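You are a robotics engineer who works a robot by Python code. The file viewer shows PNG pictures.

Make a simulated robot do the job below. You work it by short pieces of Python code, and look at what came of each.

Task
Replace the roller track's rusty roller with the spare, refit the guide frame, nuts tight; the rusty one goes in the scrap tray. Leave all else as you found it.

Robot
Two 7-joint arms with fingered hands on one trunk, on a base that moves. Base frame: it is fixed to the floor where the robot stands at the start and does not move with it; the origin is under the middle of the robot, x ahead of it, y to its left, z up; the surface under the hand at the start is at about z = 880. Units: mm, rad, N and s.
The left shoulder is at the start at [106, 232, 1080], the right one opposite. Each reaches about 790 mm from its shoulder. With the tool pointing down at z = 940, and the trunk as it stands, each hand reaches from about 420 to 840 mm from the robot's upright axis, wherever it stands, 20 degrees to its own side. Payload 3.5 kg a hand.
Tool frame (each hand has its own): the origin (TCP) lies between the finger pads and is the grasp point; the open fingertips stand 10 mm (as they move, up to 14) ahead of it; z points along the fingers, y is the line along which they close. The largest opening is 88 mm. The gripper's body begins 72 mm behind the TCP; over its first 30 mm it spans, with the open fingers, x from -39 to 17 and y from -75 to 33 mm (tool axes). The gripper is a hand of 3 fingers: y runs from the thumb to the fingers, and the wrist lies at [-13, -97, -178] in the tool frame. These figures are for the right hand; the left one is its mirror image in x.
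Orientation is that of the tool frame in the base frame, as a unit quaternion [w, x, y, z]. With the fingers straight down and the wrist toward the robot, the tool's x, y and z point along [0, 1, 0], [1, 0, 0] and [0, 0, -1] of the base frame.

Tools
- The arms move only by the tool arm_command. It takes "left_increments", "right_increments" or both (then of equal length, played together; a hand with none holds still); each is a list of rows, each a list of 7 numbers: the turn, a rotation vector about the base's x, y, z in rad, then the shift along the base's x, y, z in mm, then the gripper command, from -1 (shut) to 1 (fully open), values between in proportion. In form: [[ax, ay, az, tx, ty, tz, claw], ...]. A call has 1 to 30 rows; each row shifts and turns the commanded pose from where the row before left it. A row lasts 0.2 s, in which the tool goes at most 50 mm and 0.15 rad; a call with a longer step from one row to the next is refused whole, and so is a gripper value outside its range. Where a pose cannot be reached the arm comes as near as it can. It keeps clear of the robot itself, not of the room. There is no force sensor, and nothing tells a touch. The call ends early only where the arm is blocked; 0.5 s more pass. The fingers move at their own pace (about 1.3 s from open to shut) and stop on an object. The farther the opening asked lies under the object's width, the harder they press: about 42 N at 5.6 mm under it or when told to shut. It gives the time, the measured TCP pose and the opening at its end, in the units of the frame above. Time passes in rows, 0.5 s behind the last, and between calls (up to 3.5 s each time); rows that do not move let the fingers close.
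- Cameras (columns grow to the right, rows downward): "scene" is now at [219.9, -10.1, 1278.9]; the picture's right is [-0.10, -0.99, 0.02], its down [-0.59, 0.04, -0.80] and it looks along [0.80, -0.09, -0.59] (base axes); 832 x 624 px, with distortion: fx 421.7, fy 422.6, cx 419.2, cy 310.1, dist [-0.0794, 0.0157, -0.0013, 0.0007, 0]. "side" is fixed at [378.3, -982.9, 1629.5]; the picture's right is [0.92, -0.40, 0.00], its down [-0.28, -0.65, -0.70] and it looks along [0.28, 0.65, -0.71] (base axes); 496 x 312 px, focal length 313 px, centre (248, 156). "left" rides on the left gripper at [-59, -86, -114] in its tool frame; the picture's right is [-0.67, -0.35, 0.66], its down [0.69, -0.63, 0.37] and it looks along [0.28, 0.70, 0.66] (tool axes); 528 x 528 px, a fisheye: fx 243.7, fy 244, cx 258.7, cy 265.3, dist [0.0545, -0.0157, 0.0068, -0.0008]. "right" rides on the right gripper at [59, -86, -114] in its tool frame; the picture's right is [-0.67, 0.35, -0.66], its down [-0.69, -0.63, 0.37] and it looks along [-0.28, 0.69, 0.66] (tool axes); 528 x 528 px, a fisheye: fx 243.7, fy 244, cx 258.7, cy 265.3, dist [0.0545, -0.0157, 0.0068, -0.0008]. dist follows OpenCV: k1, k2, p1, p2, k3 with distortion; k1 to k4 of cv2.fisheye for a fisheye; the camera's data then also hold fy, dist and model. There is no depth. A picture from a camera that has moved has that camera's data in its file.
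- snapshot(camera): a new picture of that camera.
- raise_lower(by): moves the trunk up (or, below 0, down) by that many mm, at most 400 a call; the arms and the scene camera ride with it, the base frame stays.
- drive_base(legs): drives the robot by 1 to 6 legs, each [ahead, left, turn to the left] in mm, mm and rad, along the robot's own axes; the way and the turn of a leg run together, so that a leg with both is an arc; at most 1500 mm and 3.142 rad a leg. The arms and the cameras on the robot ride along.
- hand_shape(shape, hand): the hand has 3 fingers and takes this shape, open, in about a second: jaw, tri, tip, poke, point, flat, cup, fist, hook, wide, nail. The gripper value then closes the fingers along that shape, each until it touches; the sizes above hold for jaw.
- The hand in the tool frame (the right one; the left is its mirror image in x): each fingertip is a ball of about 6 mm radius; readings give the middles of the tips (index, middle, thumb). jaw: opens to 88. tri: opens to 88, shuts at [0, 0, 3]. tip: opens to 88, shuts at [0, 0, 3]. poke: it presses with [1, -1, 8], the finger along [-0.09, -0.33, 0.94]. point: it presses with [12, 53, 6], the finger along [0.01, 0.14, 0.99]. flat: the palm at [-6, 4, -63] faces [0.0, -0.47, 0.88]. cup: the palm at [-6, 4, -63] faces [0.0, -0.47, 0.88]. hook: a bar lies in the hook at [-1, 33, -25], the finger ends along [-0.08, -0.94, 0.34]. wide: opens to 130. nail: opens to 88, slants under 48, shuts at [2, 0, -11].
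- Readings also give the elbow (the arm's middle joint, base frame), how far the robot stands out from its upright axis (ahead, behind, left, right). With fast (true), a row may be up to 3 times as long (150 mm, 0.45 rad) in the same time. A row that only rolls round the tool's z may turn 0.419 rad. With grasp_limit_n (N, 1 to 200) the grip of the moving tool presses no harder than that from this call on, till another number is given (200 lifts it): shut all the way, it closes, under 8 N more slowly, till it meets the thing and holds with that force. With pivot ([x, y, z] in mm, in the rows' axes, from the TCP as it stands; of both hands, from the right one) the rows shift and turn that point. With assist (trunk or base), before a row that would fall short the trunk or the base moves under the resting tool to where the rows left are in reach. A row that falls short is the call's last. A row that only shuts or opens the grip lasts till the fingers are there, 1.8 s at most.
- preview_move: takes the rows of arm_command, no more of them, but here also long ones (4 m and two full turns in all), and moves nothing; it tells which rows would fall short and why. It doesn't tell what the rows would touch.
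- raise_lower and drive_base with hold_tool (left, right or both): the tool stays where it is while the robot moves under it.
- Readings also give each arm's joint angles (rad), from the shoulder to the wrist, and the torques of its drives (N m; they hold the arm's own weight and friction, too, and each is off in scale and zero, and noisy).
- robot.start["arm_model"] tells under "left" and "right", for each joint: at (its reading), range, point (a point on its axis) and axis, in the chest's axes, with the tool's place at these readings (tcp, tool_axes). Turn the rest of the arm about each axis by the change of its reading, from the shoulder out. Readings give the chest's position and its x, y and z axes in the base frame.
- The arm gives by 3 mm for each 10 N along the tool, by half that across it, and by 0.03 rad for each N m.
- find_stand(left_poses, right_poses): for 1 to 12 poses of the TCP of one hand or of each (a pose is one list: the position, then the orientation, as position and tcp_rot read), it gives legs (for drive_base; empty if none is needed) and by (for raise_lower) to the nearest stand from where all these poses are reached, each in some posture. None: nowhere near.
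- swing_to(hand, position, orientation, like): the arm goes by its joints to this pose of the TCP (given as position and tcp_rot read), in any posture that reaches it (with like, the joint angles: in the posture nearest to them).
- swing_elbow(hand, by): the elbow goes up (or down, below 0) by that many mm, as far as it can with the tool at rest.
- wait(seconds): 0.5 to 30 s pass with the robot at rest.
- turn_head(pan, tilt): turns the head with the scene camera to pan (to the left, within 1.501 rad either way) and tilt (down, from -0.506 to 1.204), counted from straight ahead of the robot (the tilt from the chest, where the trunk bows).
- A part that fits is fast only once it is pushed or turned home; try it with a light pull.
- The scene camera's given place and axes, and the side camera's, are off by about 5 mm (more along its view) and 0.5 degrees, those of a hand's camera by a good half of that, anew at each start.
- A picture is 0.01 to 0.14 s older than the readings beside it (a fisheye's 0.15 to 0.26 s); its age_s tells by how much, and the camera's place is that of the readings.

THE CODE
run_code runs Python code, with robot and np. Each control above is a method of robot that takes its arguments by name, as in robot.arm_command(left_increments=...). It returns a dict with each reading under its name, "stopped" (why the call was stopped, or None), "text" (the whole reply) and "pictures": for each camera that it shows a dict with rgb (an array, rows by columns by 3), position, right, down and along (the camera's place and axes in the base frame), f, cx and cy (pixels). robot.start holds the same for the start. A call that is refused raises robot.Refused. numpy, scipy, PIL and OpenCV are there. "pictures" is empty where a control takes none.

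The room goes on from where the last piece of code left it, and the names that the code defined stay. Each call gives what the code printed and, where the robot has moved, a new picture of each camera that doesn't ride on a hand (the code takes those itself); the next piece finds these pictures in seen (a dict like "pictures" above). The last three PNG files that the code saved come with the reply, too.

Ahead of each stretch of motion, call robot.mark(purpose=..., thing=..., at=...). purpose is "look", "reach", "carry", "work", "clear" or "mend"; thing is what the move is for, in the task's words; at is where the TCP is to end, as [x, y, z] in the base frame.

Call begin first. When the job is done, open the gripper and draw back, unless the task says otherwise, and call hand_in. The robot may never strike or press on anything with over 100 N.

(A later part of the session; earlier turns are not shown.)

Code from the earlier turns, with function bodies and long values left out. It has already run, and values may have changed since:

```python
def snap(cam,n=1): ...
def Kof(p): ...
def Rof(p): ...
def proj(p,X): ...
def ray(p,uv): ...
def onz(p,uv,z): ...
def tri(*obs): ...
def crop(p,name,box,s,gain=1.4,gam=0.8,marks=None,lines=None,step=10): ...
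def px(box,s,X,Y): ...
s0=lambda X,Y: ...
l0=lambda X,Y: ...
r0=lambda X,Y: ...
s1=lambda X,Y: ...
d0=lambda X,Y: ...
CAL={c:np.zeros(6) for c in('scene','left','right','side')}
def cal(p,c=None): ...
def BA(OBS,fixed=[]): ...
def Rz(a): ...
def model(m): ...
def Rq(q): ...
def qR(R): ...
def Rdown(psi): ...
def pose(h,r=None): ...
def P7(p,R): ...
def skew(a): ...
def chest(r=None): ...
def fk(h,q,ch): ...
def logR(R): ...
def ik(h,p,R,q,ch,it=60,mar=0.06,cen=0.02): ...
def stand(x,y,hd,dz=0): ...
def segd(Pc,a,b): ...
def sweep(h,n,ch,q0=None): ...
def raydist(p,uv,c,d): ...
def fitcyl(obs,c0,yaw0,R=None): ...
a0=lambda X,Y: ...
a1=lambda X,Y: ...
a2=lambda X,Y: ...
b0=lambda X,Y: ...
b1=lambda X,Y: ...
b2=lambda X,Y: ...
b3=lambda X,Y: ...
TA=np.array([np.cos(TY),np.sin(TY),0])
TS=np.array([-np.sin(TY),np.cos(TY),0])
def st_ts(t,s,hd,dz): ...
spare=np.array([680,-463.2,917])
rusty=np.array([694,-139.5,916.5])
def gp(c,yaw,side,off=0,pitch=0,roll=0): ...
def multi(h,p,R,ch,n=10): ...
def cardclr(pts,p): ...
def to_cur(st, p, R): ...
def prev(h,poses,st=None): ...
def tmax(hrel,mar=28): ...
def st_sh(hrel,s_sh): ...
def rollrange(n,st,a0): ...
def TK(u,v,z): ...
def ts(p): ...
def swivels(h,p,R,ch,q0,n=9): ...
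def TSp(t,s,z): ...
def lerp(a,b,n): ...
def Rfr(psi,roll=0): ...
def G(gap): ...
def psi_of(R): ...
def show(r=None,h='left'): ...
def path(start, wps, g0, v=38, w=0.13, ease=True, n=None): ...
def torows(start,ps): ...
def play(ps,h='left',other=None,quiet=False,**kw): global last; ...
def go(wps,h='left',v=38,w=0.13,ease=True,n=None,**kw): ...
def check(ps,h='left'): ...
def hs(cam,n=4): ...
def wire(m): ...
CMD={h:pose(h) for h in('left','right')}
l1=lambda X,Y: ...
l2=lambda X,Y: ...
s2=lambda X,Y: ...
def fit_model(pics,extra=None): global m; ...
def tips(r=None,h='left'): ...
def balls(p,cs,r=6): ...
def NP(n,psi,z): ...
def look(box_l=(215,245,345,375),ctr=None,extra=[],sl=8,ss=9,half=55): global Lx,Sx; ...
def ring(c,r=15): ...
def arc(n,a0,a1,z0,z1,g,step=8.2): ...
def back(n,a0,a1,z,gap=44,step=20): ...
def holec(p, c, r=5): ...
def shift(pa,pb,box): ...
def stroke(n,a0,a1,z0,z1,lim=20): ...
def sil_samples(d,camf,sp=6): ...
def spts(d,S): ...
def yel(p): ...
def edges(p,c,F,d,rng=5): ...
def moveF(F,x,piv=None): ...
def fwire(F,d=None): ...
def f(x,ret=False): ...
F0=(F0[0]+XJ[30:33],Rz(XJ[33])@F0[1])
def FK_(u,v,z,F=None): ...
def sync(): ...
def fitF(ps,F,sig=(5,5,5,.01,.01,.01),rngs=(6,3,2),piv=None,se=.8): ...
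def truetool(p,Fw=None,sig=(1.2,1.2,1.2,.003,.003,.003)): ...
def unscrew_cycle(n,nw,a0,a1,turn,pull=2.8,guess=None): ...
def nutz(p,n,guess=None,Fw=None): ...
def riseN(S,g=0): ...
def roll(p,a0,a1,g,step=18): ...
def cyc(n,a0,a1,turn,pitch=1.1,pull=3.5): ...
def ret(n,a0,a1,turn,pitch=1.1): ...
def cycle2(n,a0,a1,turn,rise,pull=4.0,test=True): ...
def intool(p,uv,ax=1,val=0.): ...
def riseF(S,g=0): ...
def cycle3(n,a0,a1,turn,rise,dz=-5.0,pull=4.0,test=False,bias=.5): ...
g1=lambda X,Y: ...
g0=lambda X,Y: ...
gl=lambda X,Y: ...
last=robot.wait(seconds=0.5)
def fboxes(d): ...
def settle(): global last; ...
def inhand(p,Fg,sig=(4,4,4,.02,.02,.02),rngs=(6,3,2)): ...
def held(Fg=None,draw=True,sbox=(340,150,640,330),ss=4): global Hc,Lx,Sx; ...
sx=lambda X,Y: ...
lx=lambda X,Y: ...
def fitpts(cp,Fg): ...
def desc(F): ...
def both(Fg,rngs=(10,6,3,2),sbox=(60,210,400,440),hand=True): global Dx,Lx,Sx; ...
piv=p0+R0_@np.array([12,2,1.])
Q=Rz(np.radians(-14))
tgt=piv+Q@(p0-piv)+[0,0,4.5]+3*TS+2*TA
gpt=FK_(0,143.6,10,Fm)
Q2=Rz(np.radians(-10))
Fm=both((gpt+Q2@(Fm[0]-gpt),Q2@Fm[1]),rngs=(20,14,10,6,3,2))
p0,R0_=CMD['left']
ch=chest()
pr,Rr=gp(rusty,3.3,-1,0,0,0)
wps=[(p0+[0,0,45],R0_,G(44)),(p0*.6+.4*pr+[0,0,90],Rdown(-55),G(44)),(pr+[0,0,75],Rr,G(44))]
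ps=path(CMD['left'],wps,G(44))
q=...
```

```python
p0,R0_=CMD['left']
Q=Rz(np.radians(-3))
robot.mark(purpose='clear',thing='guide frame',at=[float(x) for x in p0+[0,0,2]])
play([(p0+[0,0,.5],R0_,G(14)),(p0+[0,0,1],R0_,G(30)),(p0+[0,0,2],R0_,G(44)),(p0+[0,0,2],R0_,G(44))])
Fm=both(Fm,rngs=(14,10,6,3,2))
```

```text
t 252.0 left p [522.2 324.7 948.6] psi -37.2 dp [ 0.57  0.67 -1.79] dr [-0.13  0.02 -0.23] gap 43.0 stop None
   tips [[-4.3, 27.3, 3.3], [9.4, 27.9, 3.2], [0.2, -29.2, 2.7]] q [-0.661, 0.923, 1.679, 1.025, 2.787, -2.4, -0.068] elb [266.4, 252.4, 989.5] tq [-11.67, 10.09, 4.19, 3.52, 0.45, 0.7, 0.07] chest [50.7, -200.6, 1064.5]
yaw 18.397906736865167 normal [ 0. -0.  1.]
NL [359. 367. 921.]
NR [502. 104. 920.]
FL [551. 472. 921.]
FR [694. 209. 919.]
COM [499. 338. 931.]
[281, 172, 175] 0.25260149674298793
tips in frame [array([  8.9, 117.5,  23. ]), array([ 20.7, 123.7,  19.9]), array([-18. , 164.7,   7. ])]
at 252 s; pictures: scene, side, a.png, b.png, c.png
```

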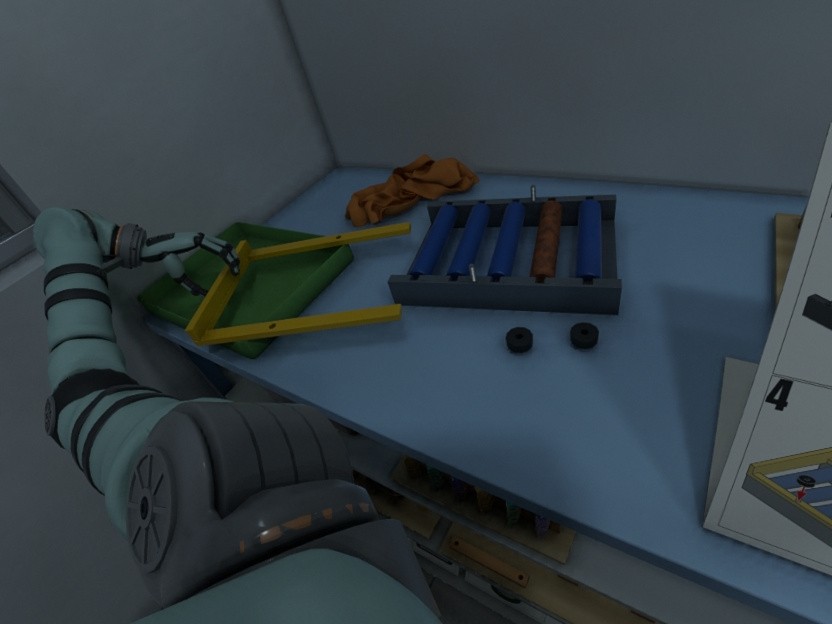

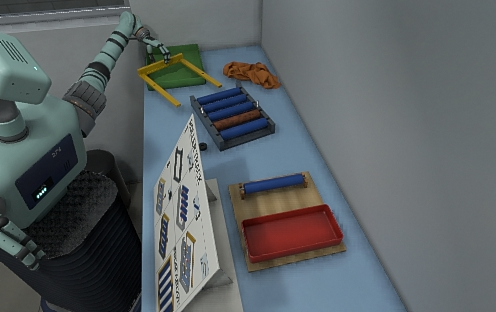

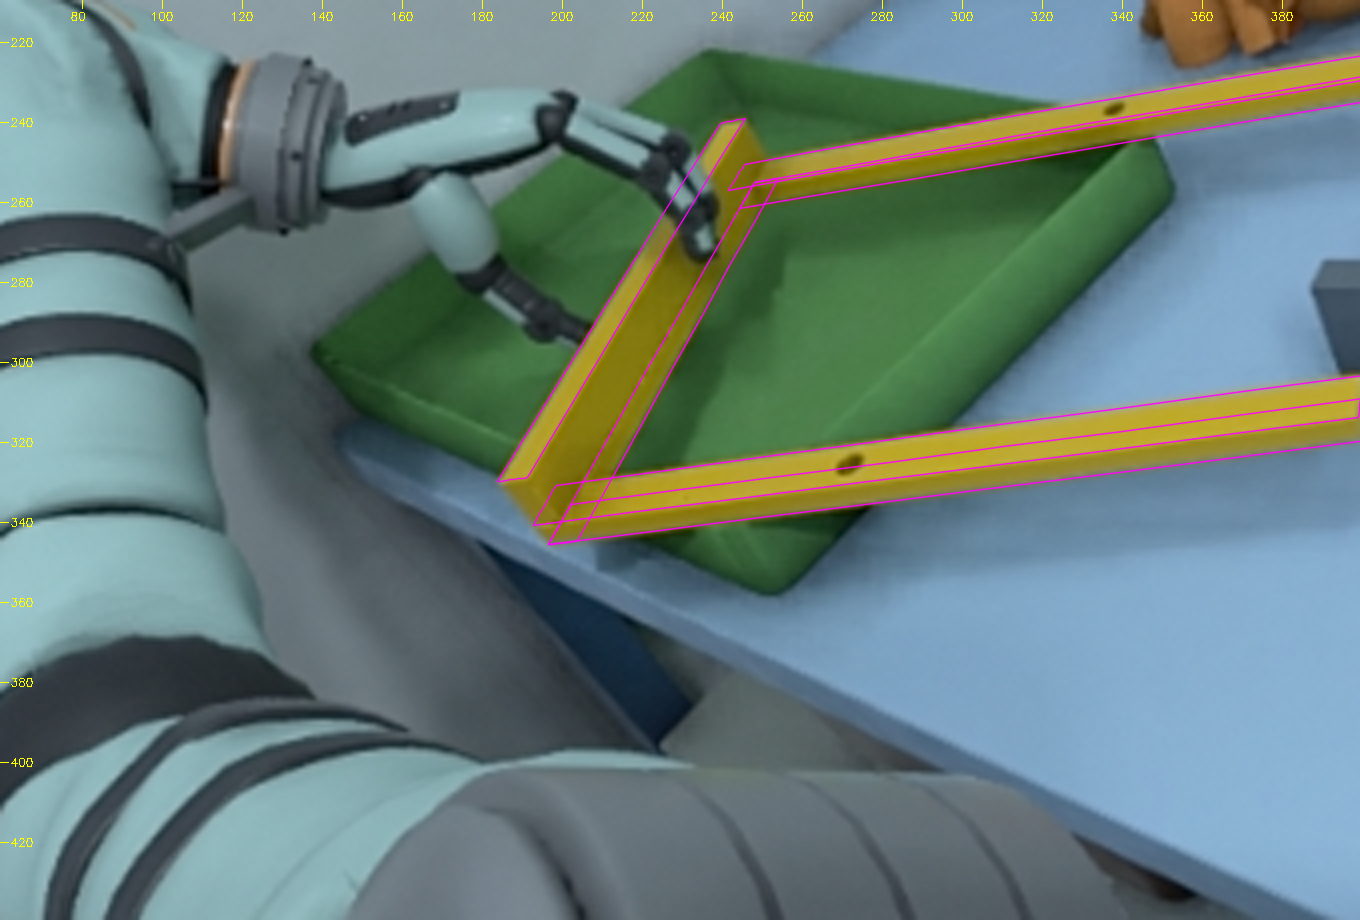

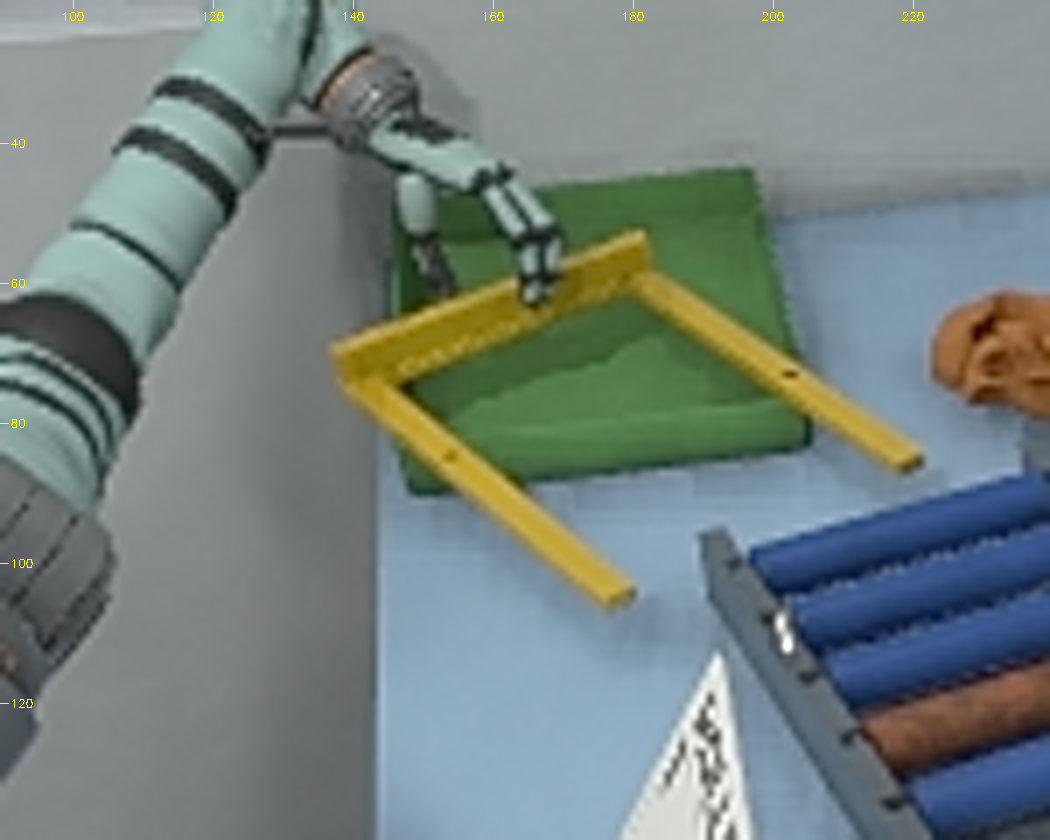

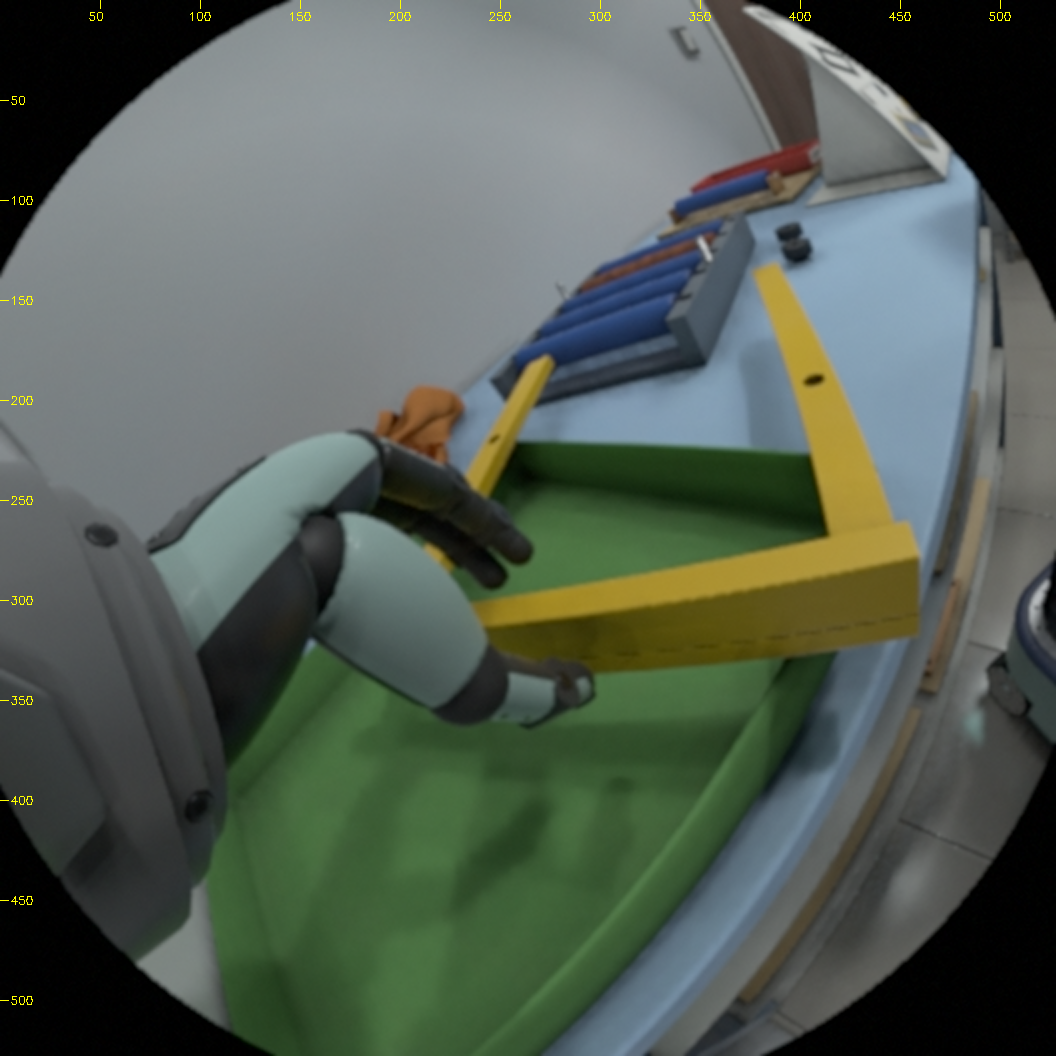

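```python
Fpark=Fm
p0,R0_=CMD['left']
pr,Rr=gp(rusty,3.3,-1,0,0,0)
wps=[(p0+[0,0,50],R0_,G(44)),(p0*.6+.4*pr+[0,0,100],Rdown(-55),G(44)),(pr+[0,0,75],Rr,G(44))]
ps=path(CMD['left'],wps,G(44)); print(len(ps),check(ps))
robot.mark(purpose='reach',thing='rusty roller',at=[float(x) for x in pr])
play(ps[:10]); print(ts(np.array(last['left_elbow'])))
if last['left_elbow'][2]>1015 and not last['stopped']:
    play(ps[10:]); print(ts(np.array(last['left_elbow'])))
Sx=hs('scene',5); Dx=hs('side',5); Lx=hs('left',3)
crop(cal(Sx),'a.png',(400,60,680,340),4,2.0,step=20); crop(cal(Dx),'b.png',(130,10,310,170),6,1.2,step=20); crop(cal(Lx),'c.png',(0,0,528,528),2,1.2,step=50)
```

```text
17 None
t 255.2 left p [ 618.9   68.6 1020.8] psi -63.0 dp [ 1.13  3.1  -4.12] dr [0.09 0.14 0.29] gap 43.3 stop None
   tips [[-4.3, 27.3, 3.3], [9.4, 27.9, 3.2], [0.2, -29.2, 2.7]] q [-0.518, 1.264, 1.395, 1.691, 2.566, -2.08, 0.176] elb [365.5, 228.4, 1032.0] tq [-1.33, 10.26, 5.26, 0.09, 0.08, 0.65, 0.0] chest [50.1, -202.6, 1063.4]
[ 319.  290. 1032.]
t 257.8 left p [ 696.2 -139.8  990. ] psi -86.6 dp [ 2.2 -0.3 -1.5] dr [0.   0.   0.14] gap 43.4 stop None
   tips [[-4.3, 27.3, 3.3], [9.4, 27.9, 3.2], [0.2, -29.2, 2.7]] q [0.393, 1.799, -0.021, 1.482, 2.66, -1.468, -0.386] elb [475.3, 129.6, 1128.2] tq [9.27, 12.32, 6.19, -1.68, 0.15, 0.45, 0.04] chest [50.2, -201.0, 1066.7]
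[ 445.  212. 1128.]
at 258 s; pictures: scene, side, a.png, b.png, c.png
```

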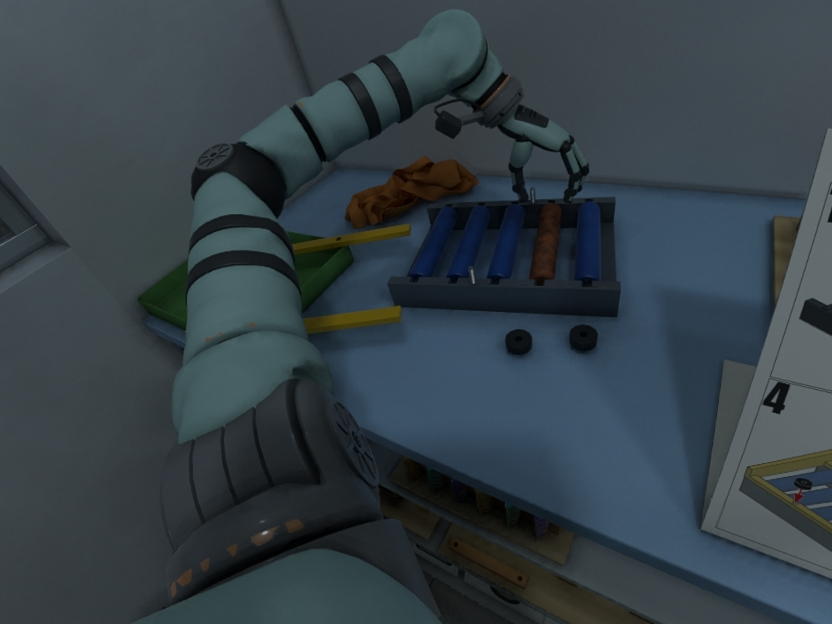

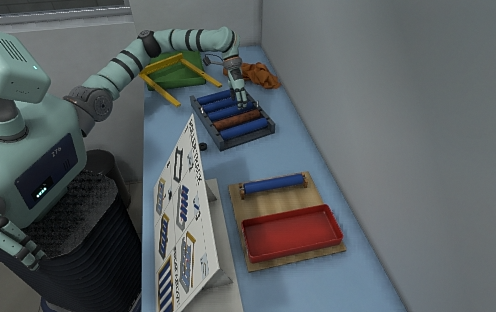

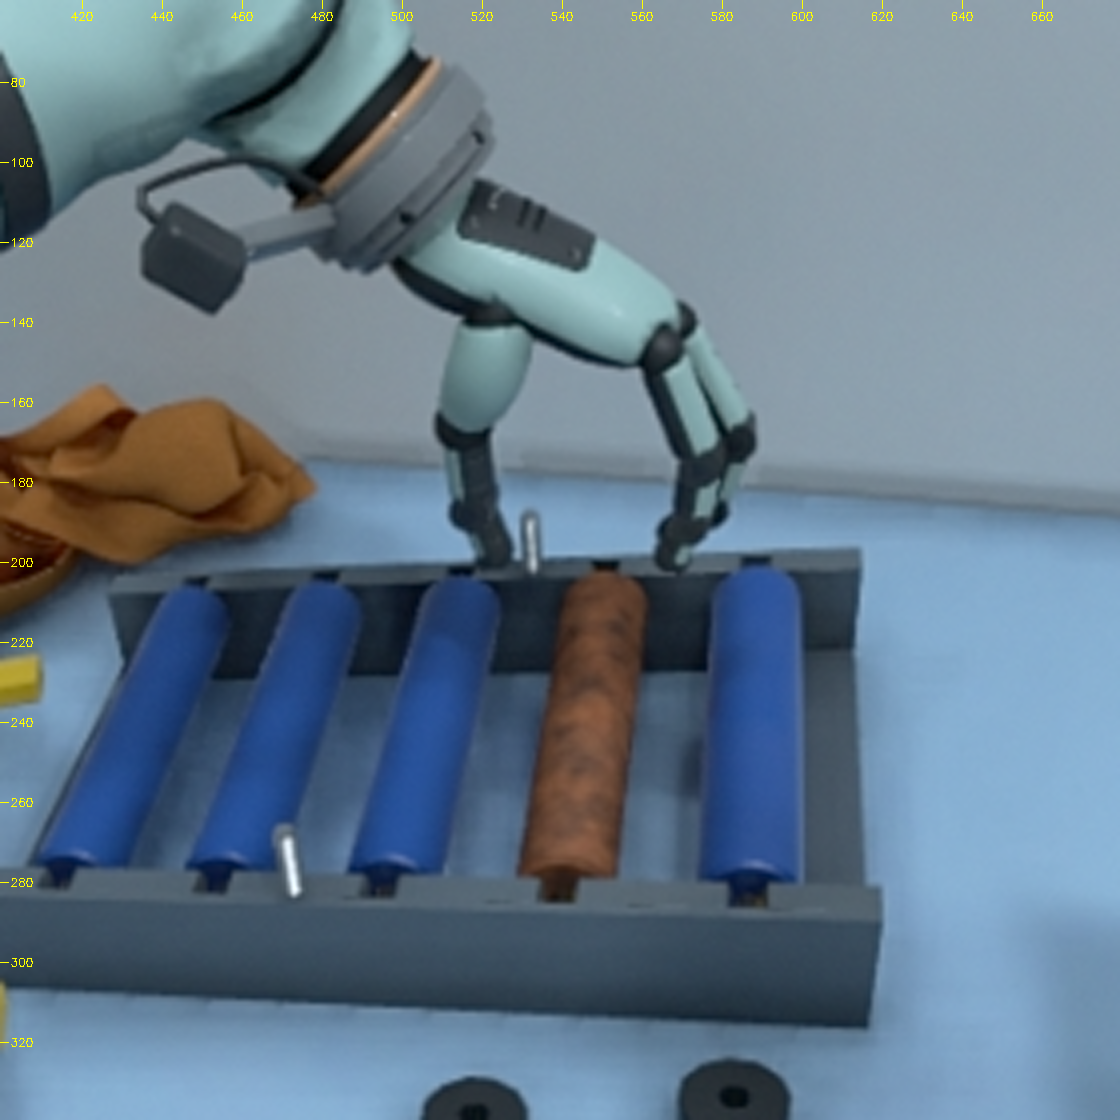

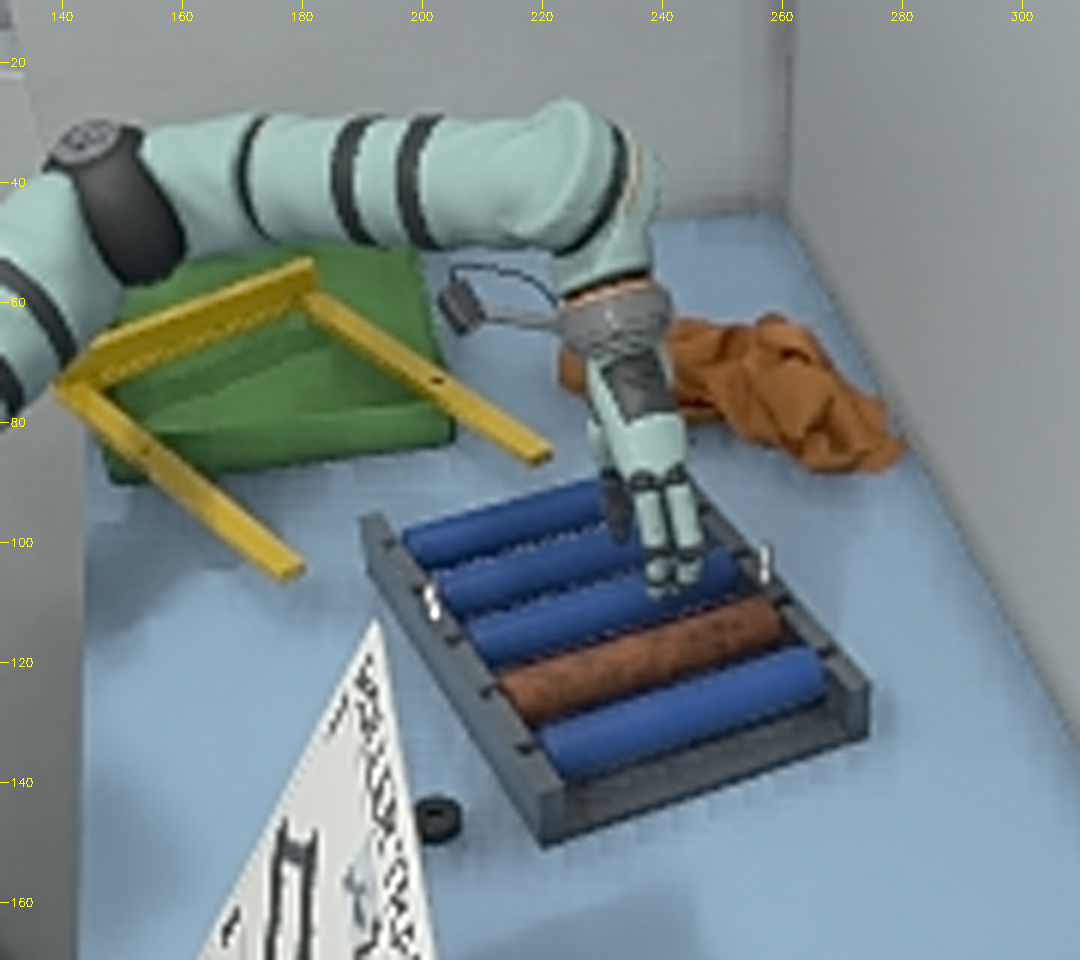

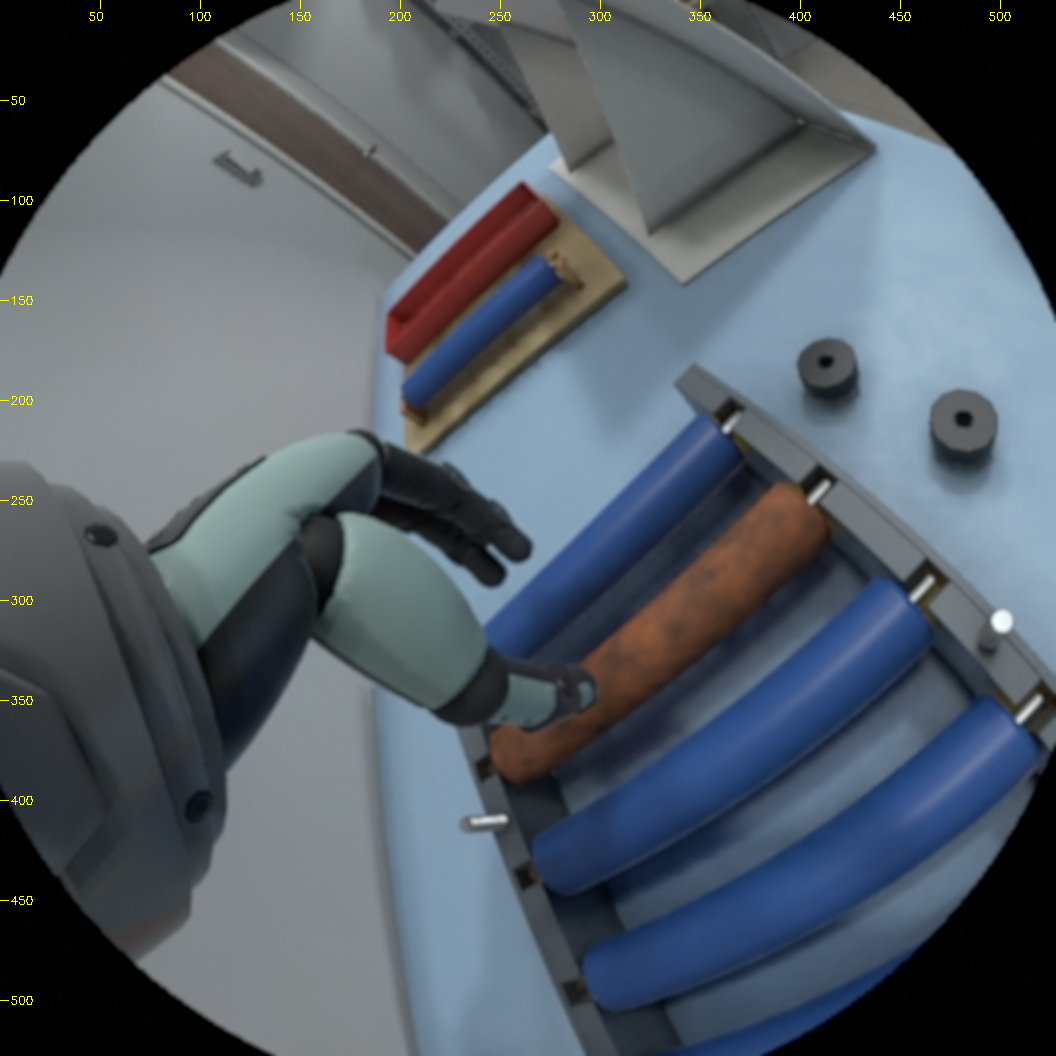

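```python
Lx=hs('left',8); Sx=hs('scene',8); Lr0,Sr0=Lx,Sx
def rollerlines(p,c,yaw,hl=88,r=15,pin=99):
    d=Rz(np.radians(yaw))@[1,0,0]; o=p['position']-c; o=o-d*(o@d); D=np.linalg.norm(o); o/=D; n=np.cross(d,o)
    a=r/D; out=[]
    for sg in(-1,1):
        e=c+r*(a*o+sg*np.sqrt(1-a*a)*n); out.append([e-hl*d,e+hl*d])
    for sg in(-1,1):
        out.append([c+sg*hl*d+r*(np.cos(t)*o+np.sin(t)*n) for t in np.linspace(0,2*np.pi,25)]); out.append([c+sg*hl*d,c+sg*pin*d])
    return out
cL=cal(Lx); cS=cal(Sx)
crop(cL,'a.png',(330,170,528,370),6,1.5,step=10,lines=rollerlines(cL,rusty,3.3))
crop(cL,'b.png',(215,300,355,510),6,1.8,step=10,lines=rollerlines(cL,rusty,3.3))
crop(cS,'c.png',(490,150,630,300),8,2.2,step=10,lines=rollerlines(cS,rusty,3.3))
print(CAL)
```

```text
{'scene': array([ 0.22, -0.74, -3.84, -0.  ,  0.  , -0.  ]), 'left': array([ 2.32,  2.98,  0.4 , -0.01, -0.  ,  0.  ]), 'right': array([ 1.72, -0.52,  0.46,  0.  ,  0.  ,  0.  ]), 'side': array([-1.01, -0.86,  0.  ,  0.  , -0.  , -0.  ])}
at 258 s; pictures: a.png, b.png, c.png
```

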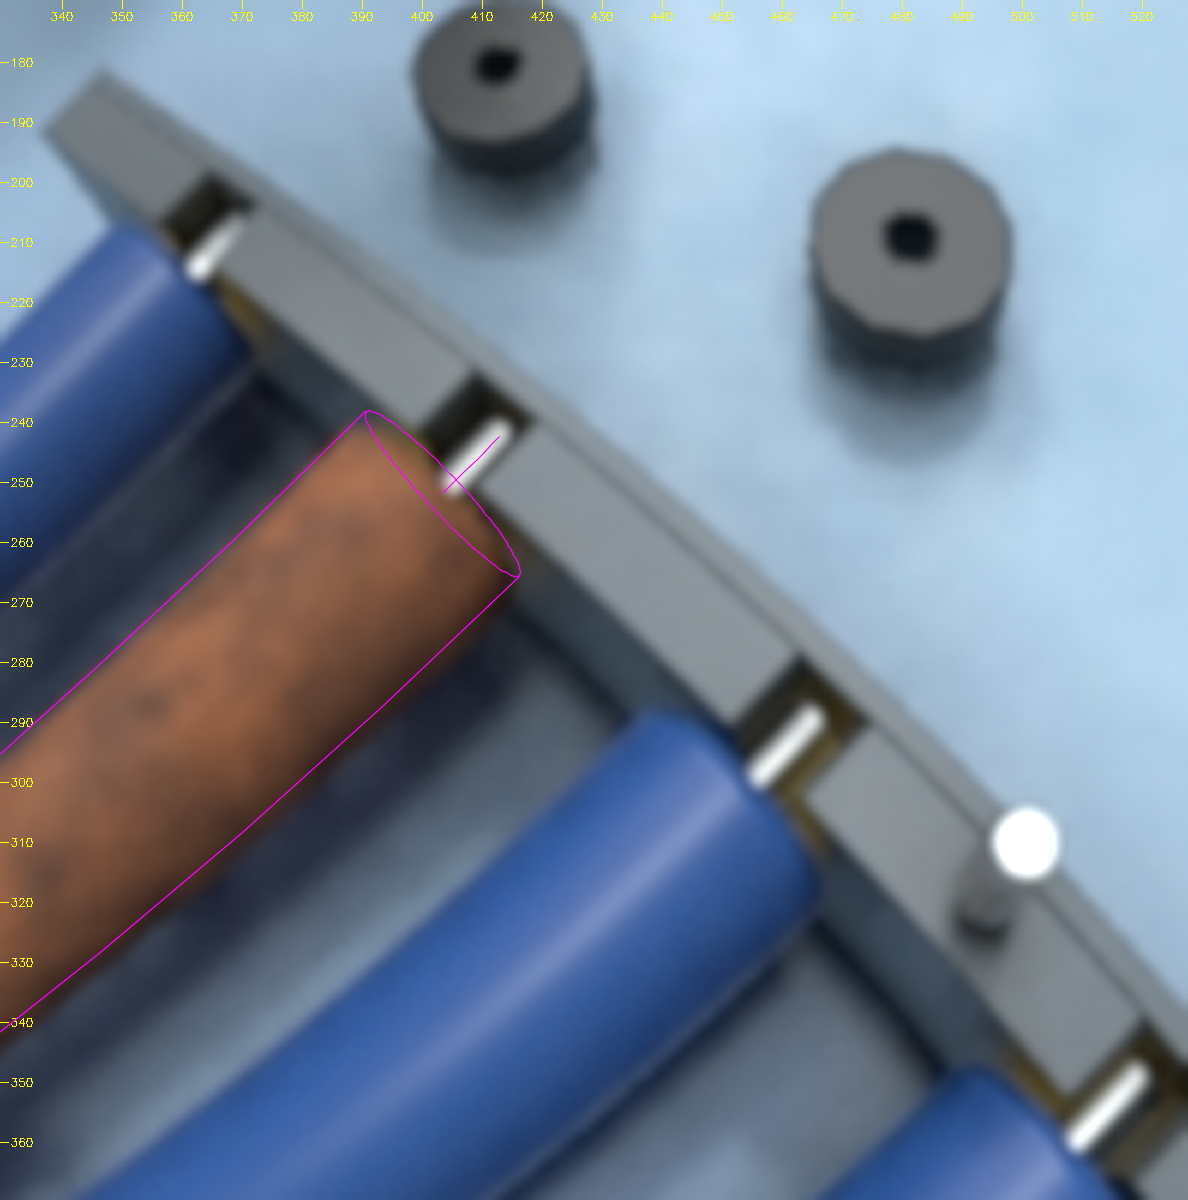

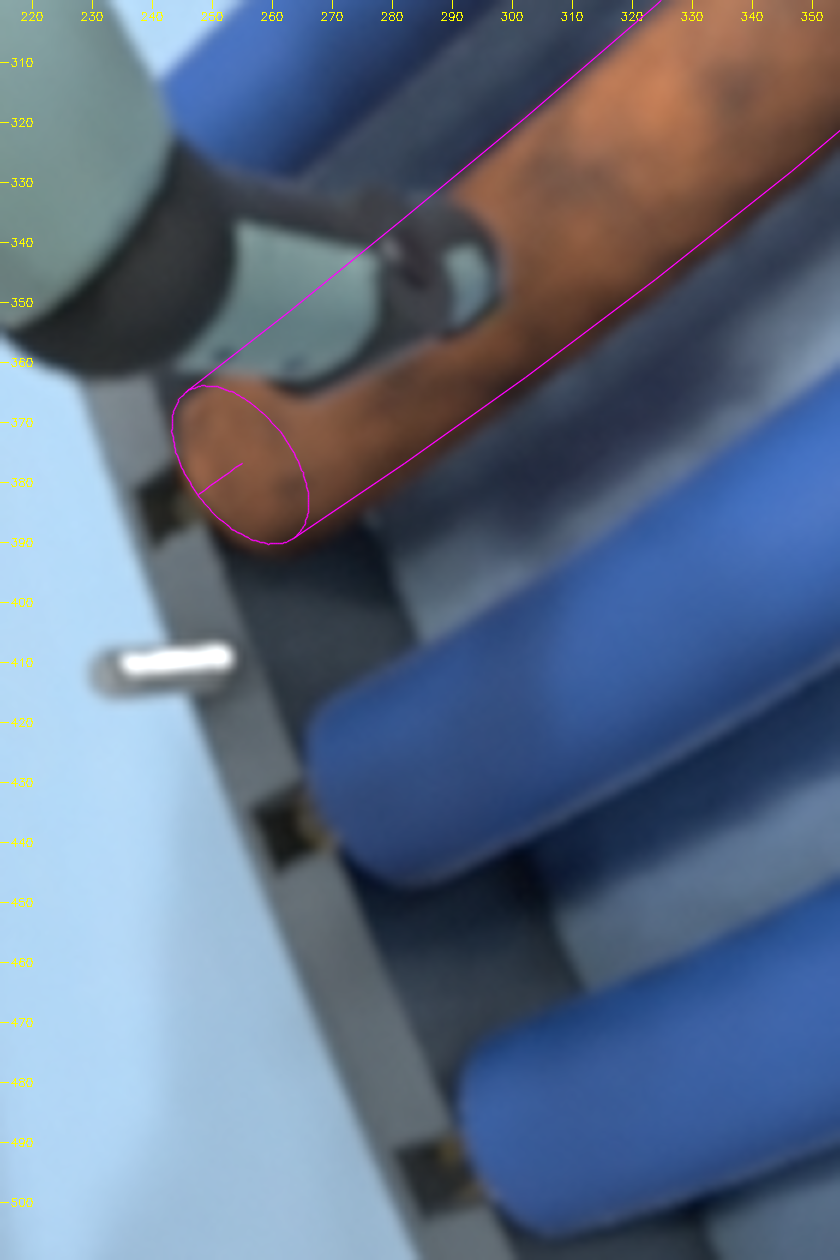

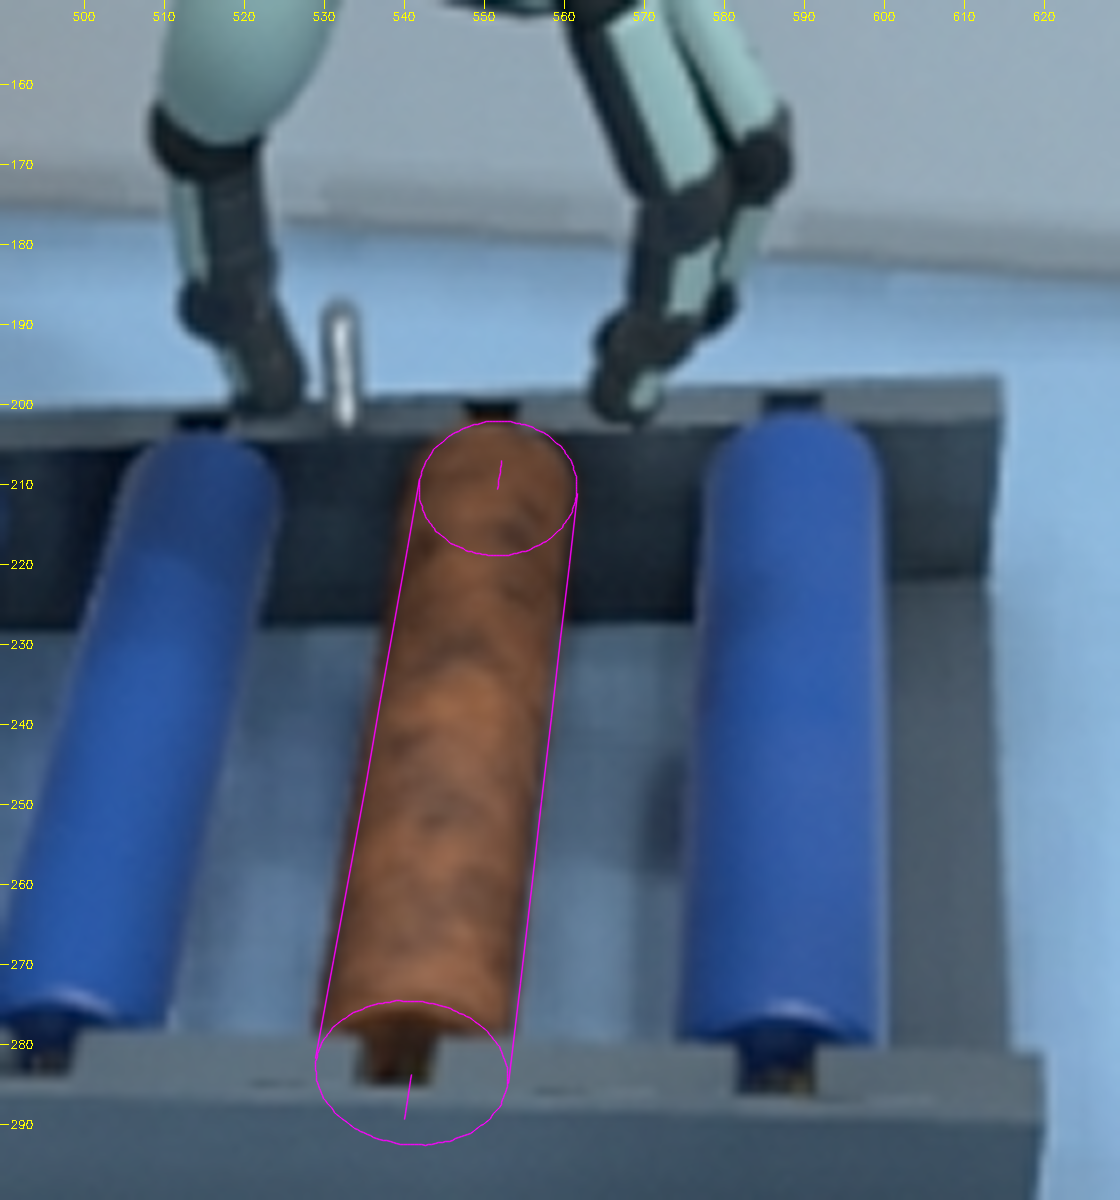

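```python
Dx=hs('side',8); cD=cal(Dx)
def rect(c,yaw,hl,hw,z):
    d=Rz(np.radians(yaw))@[1,0,0]; l=Rz(np.radians(yaw))@[0,1,0]; c=np.array([c[0],c[1],z])
    return [c+hl*a*d+hw*b*l for a,b in((1,1),(1,-1),(-1,-1),(-1,1),(1,1))]
ls=[rect((654,-620),-10,122,54,918)]
crop(cL,'a.png',(180,80,330,240),7,1.4,step=10,lines=ls+rollerlines(cL,spare,-10.4))
crop(cD,'b.png',(220,160,360,280),8,1.2,step=10,lines=ls+rollerlines(cD,spare,-10.4))
ch=chest(); q=np.array(last['left_joint angles'])
for dy in(0,15):
  for rl in(-10,-20,-30):
    for off in(0,15,30):
        c=np.array([654,-620,907.])+dy*TS-10*TA
        P=gp(c,-10,-1,off,0,rl)
        seq=[(np.array([694,-300,1010.]),Rdown(-90)),(P[0]+[0,30,60],P[1]),P]
        print(dy,rl,off,prev('left',seq))
```

```text
0 -10 0 ([3], 'row 3: the arm is stretched; short by 45.0 mm and 0.0 rad; the last po')
0 -10 15 ([], '')
0 -10 30 ([], '')
0 -20 0 ([], '')
0 -20 15 ([], '')
0 -20 30 ([], '')
0 -30 0 ([], '')
0 -30 15 ([], '')
0 -30 30 ([], '')
15 -10 0 ([3], 'row 3: the arm is stretched; short by 11.0 mm and 0.0 rad; the last po')
15 -10 15 ([], '')
15 -10 30 ([], '')
15 -20 0 ([], '')
15 -20 15 ([], '')
15 -20 30 ([], '')
15 -30 0 ([], '')
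15 -30 15 ([], '')
15 -30 30 ([], '')
at 258 s; pictures: scene, side, a.png, b.png
```

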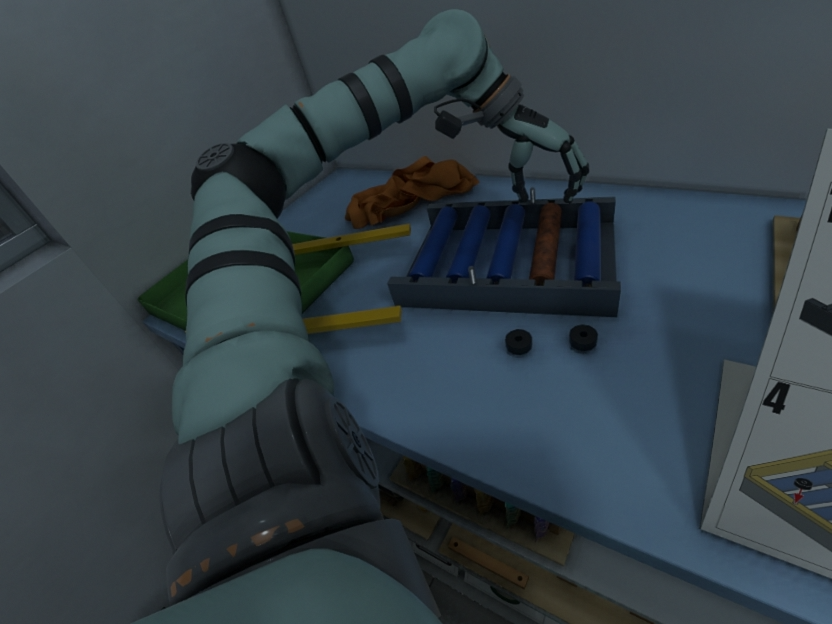

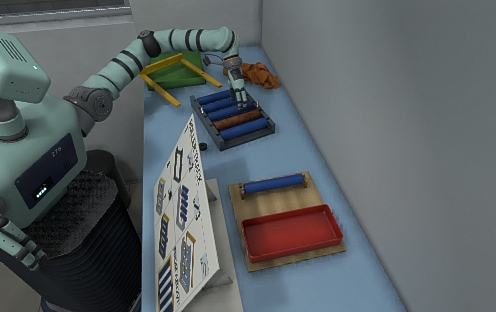

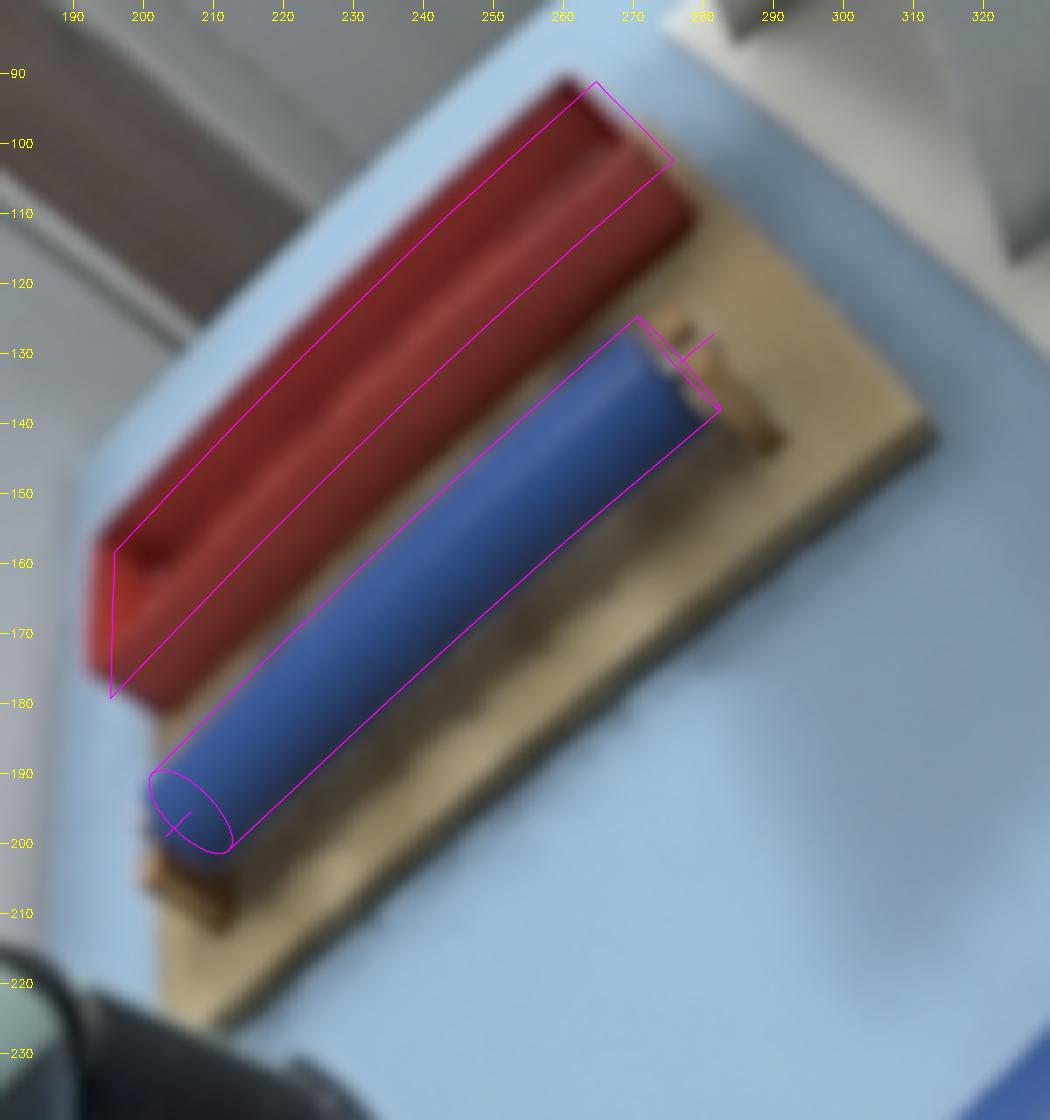

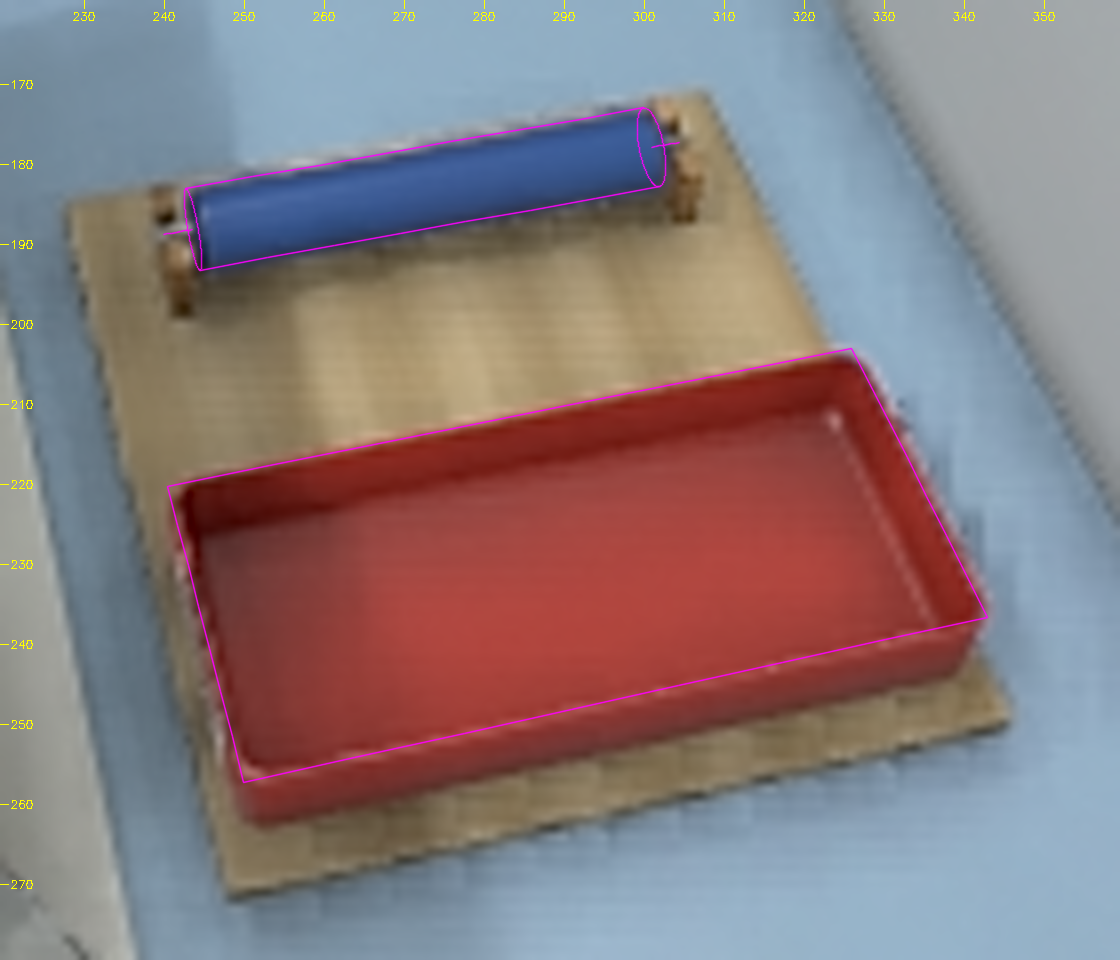

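```python
Rr=Rdown(-86.7); tg=np.array([692.8,-139.2,918.5])
robot.mark(purpose='reach',thing='rusty roller',at=[float(x) for x in tg])
ps=path(CMD['left'],[(tg+[0,0,30],Rr,G(40)),(tg,Rr,G(40))],G(44),v=18); print(len(ps),check(ps))
play(ps+[ps[-1]])
Sx=hs('scene',5); Lx=hs('left',4); cS=cal(Sx); cL=cal(Lx)
crop(cS,'a.png',(490,150,630,300),7,2.2,step=10,lines=balls(cS,tips())); crop(cL,'b.png',(130,100,470,440),3,1.4,step=50)
print([F0[1].T@(t_-F0[0]) for t_ in tips()])
```

```text
7 None
t 259.5 left p [ 694.8 -138.9  916.1] psi -86.4 dp [ 2.   0.3 -2.4] dr [-0.11 -0.    0.25] gap 39.5 stop None
   tips [[-4.9, 26.4, 2.9], [9.0, 25.1, 3.6], [0.2, -25.9, 1.8]] q [0.265, 1.639, 0.044, 1.543, 2.468, -1.365, -0.428] elb [474.8, 138.4, 1077.8] tq [8.01, 11.7, 6.38, -0.29, 0.34, 0.74, -0.06] chest [50.8, -199.8, 1069.2]
[array([ -5.63, -83.62, -22.46]), array([  8.27, -82.28, -23.16]), array([ -0.71, -31.3 , -21.46])]
at 260 s; pictures: scene, side, a.png, b.png
```

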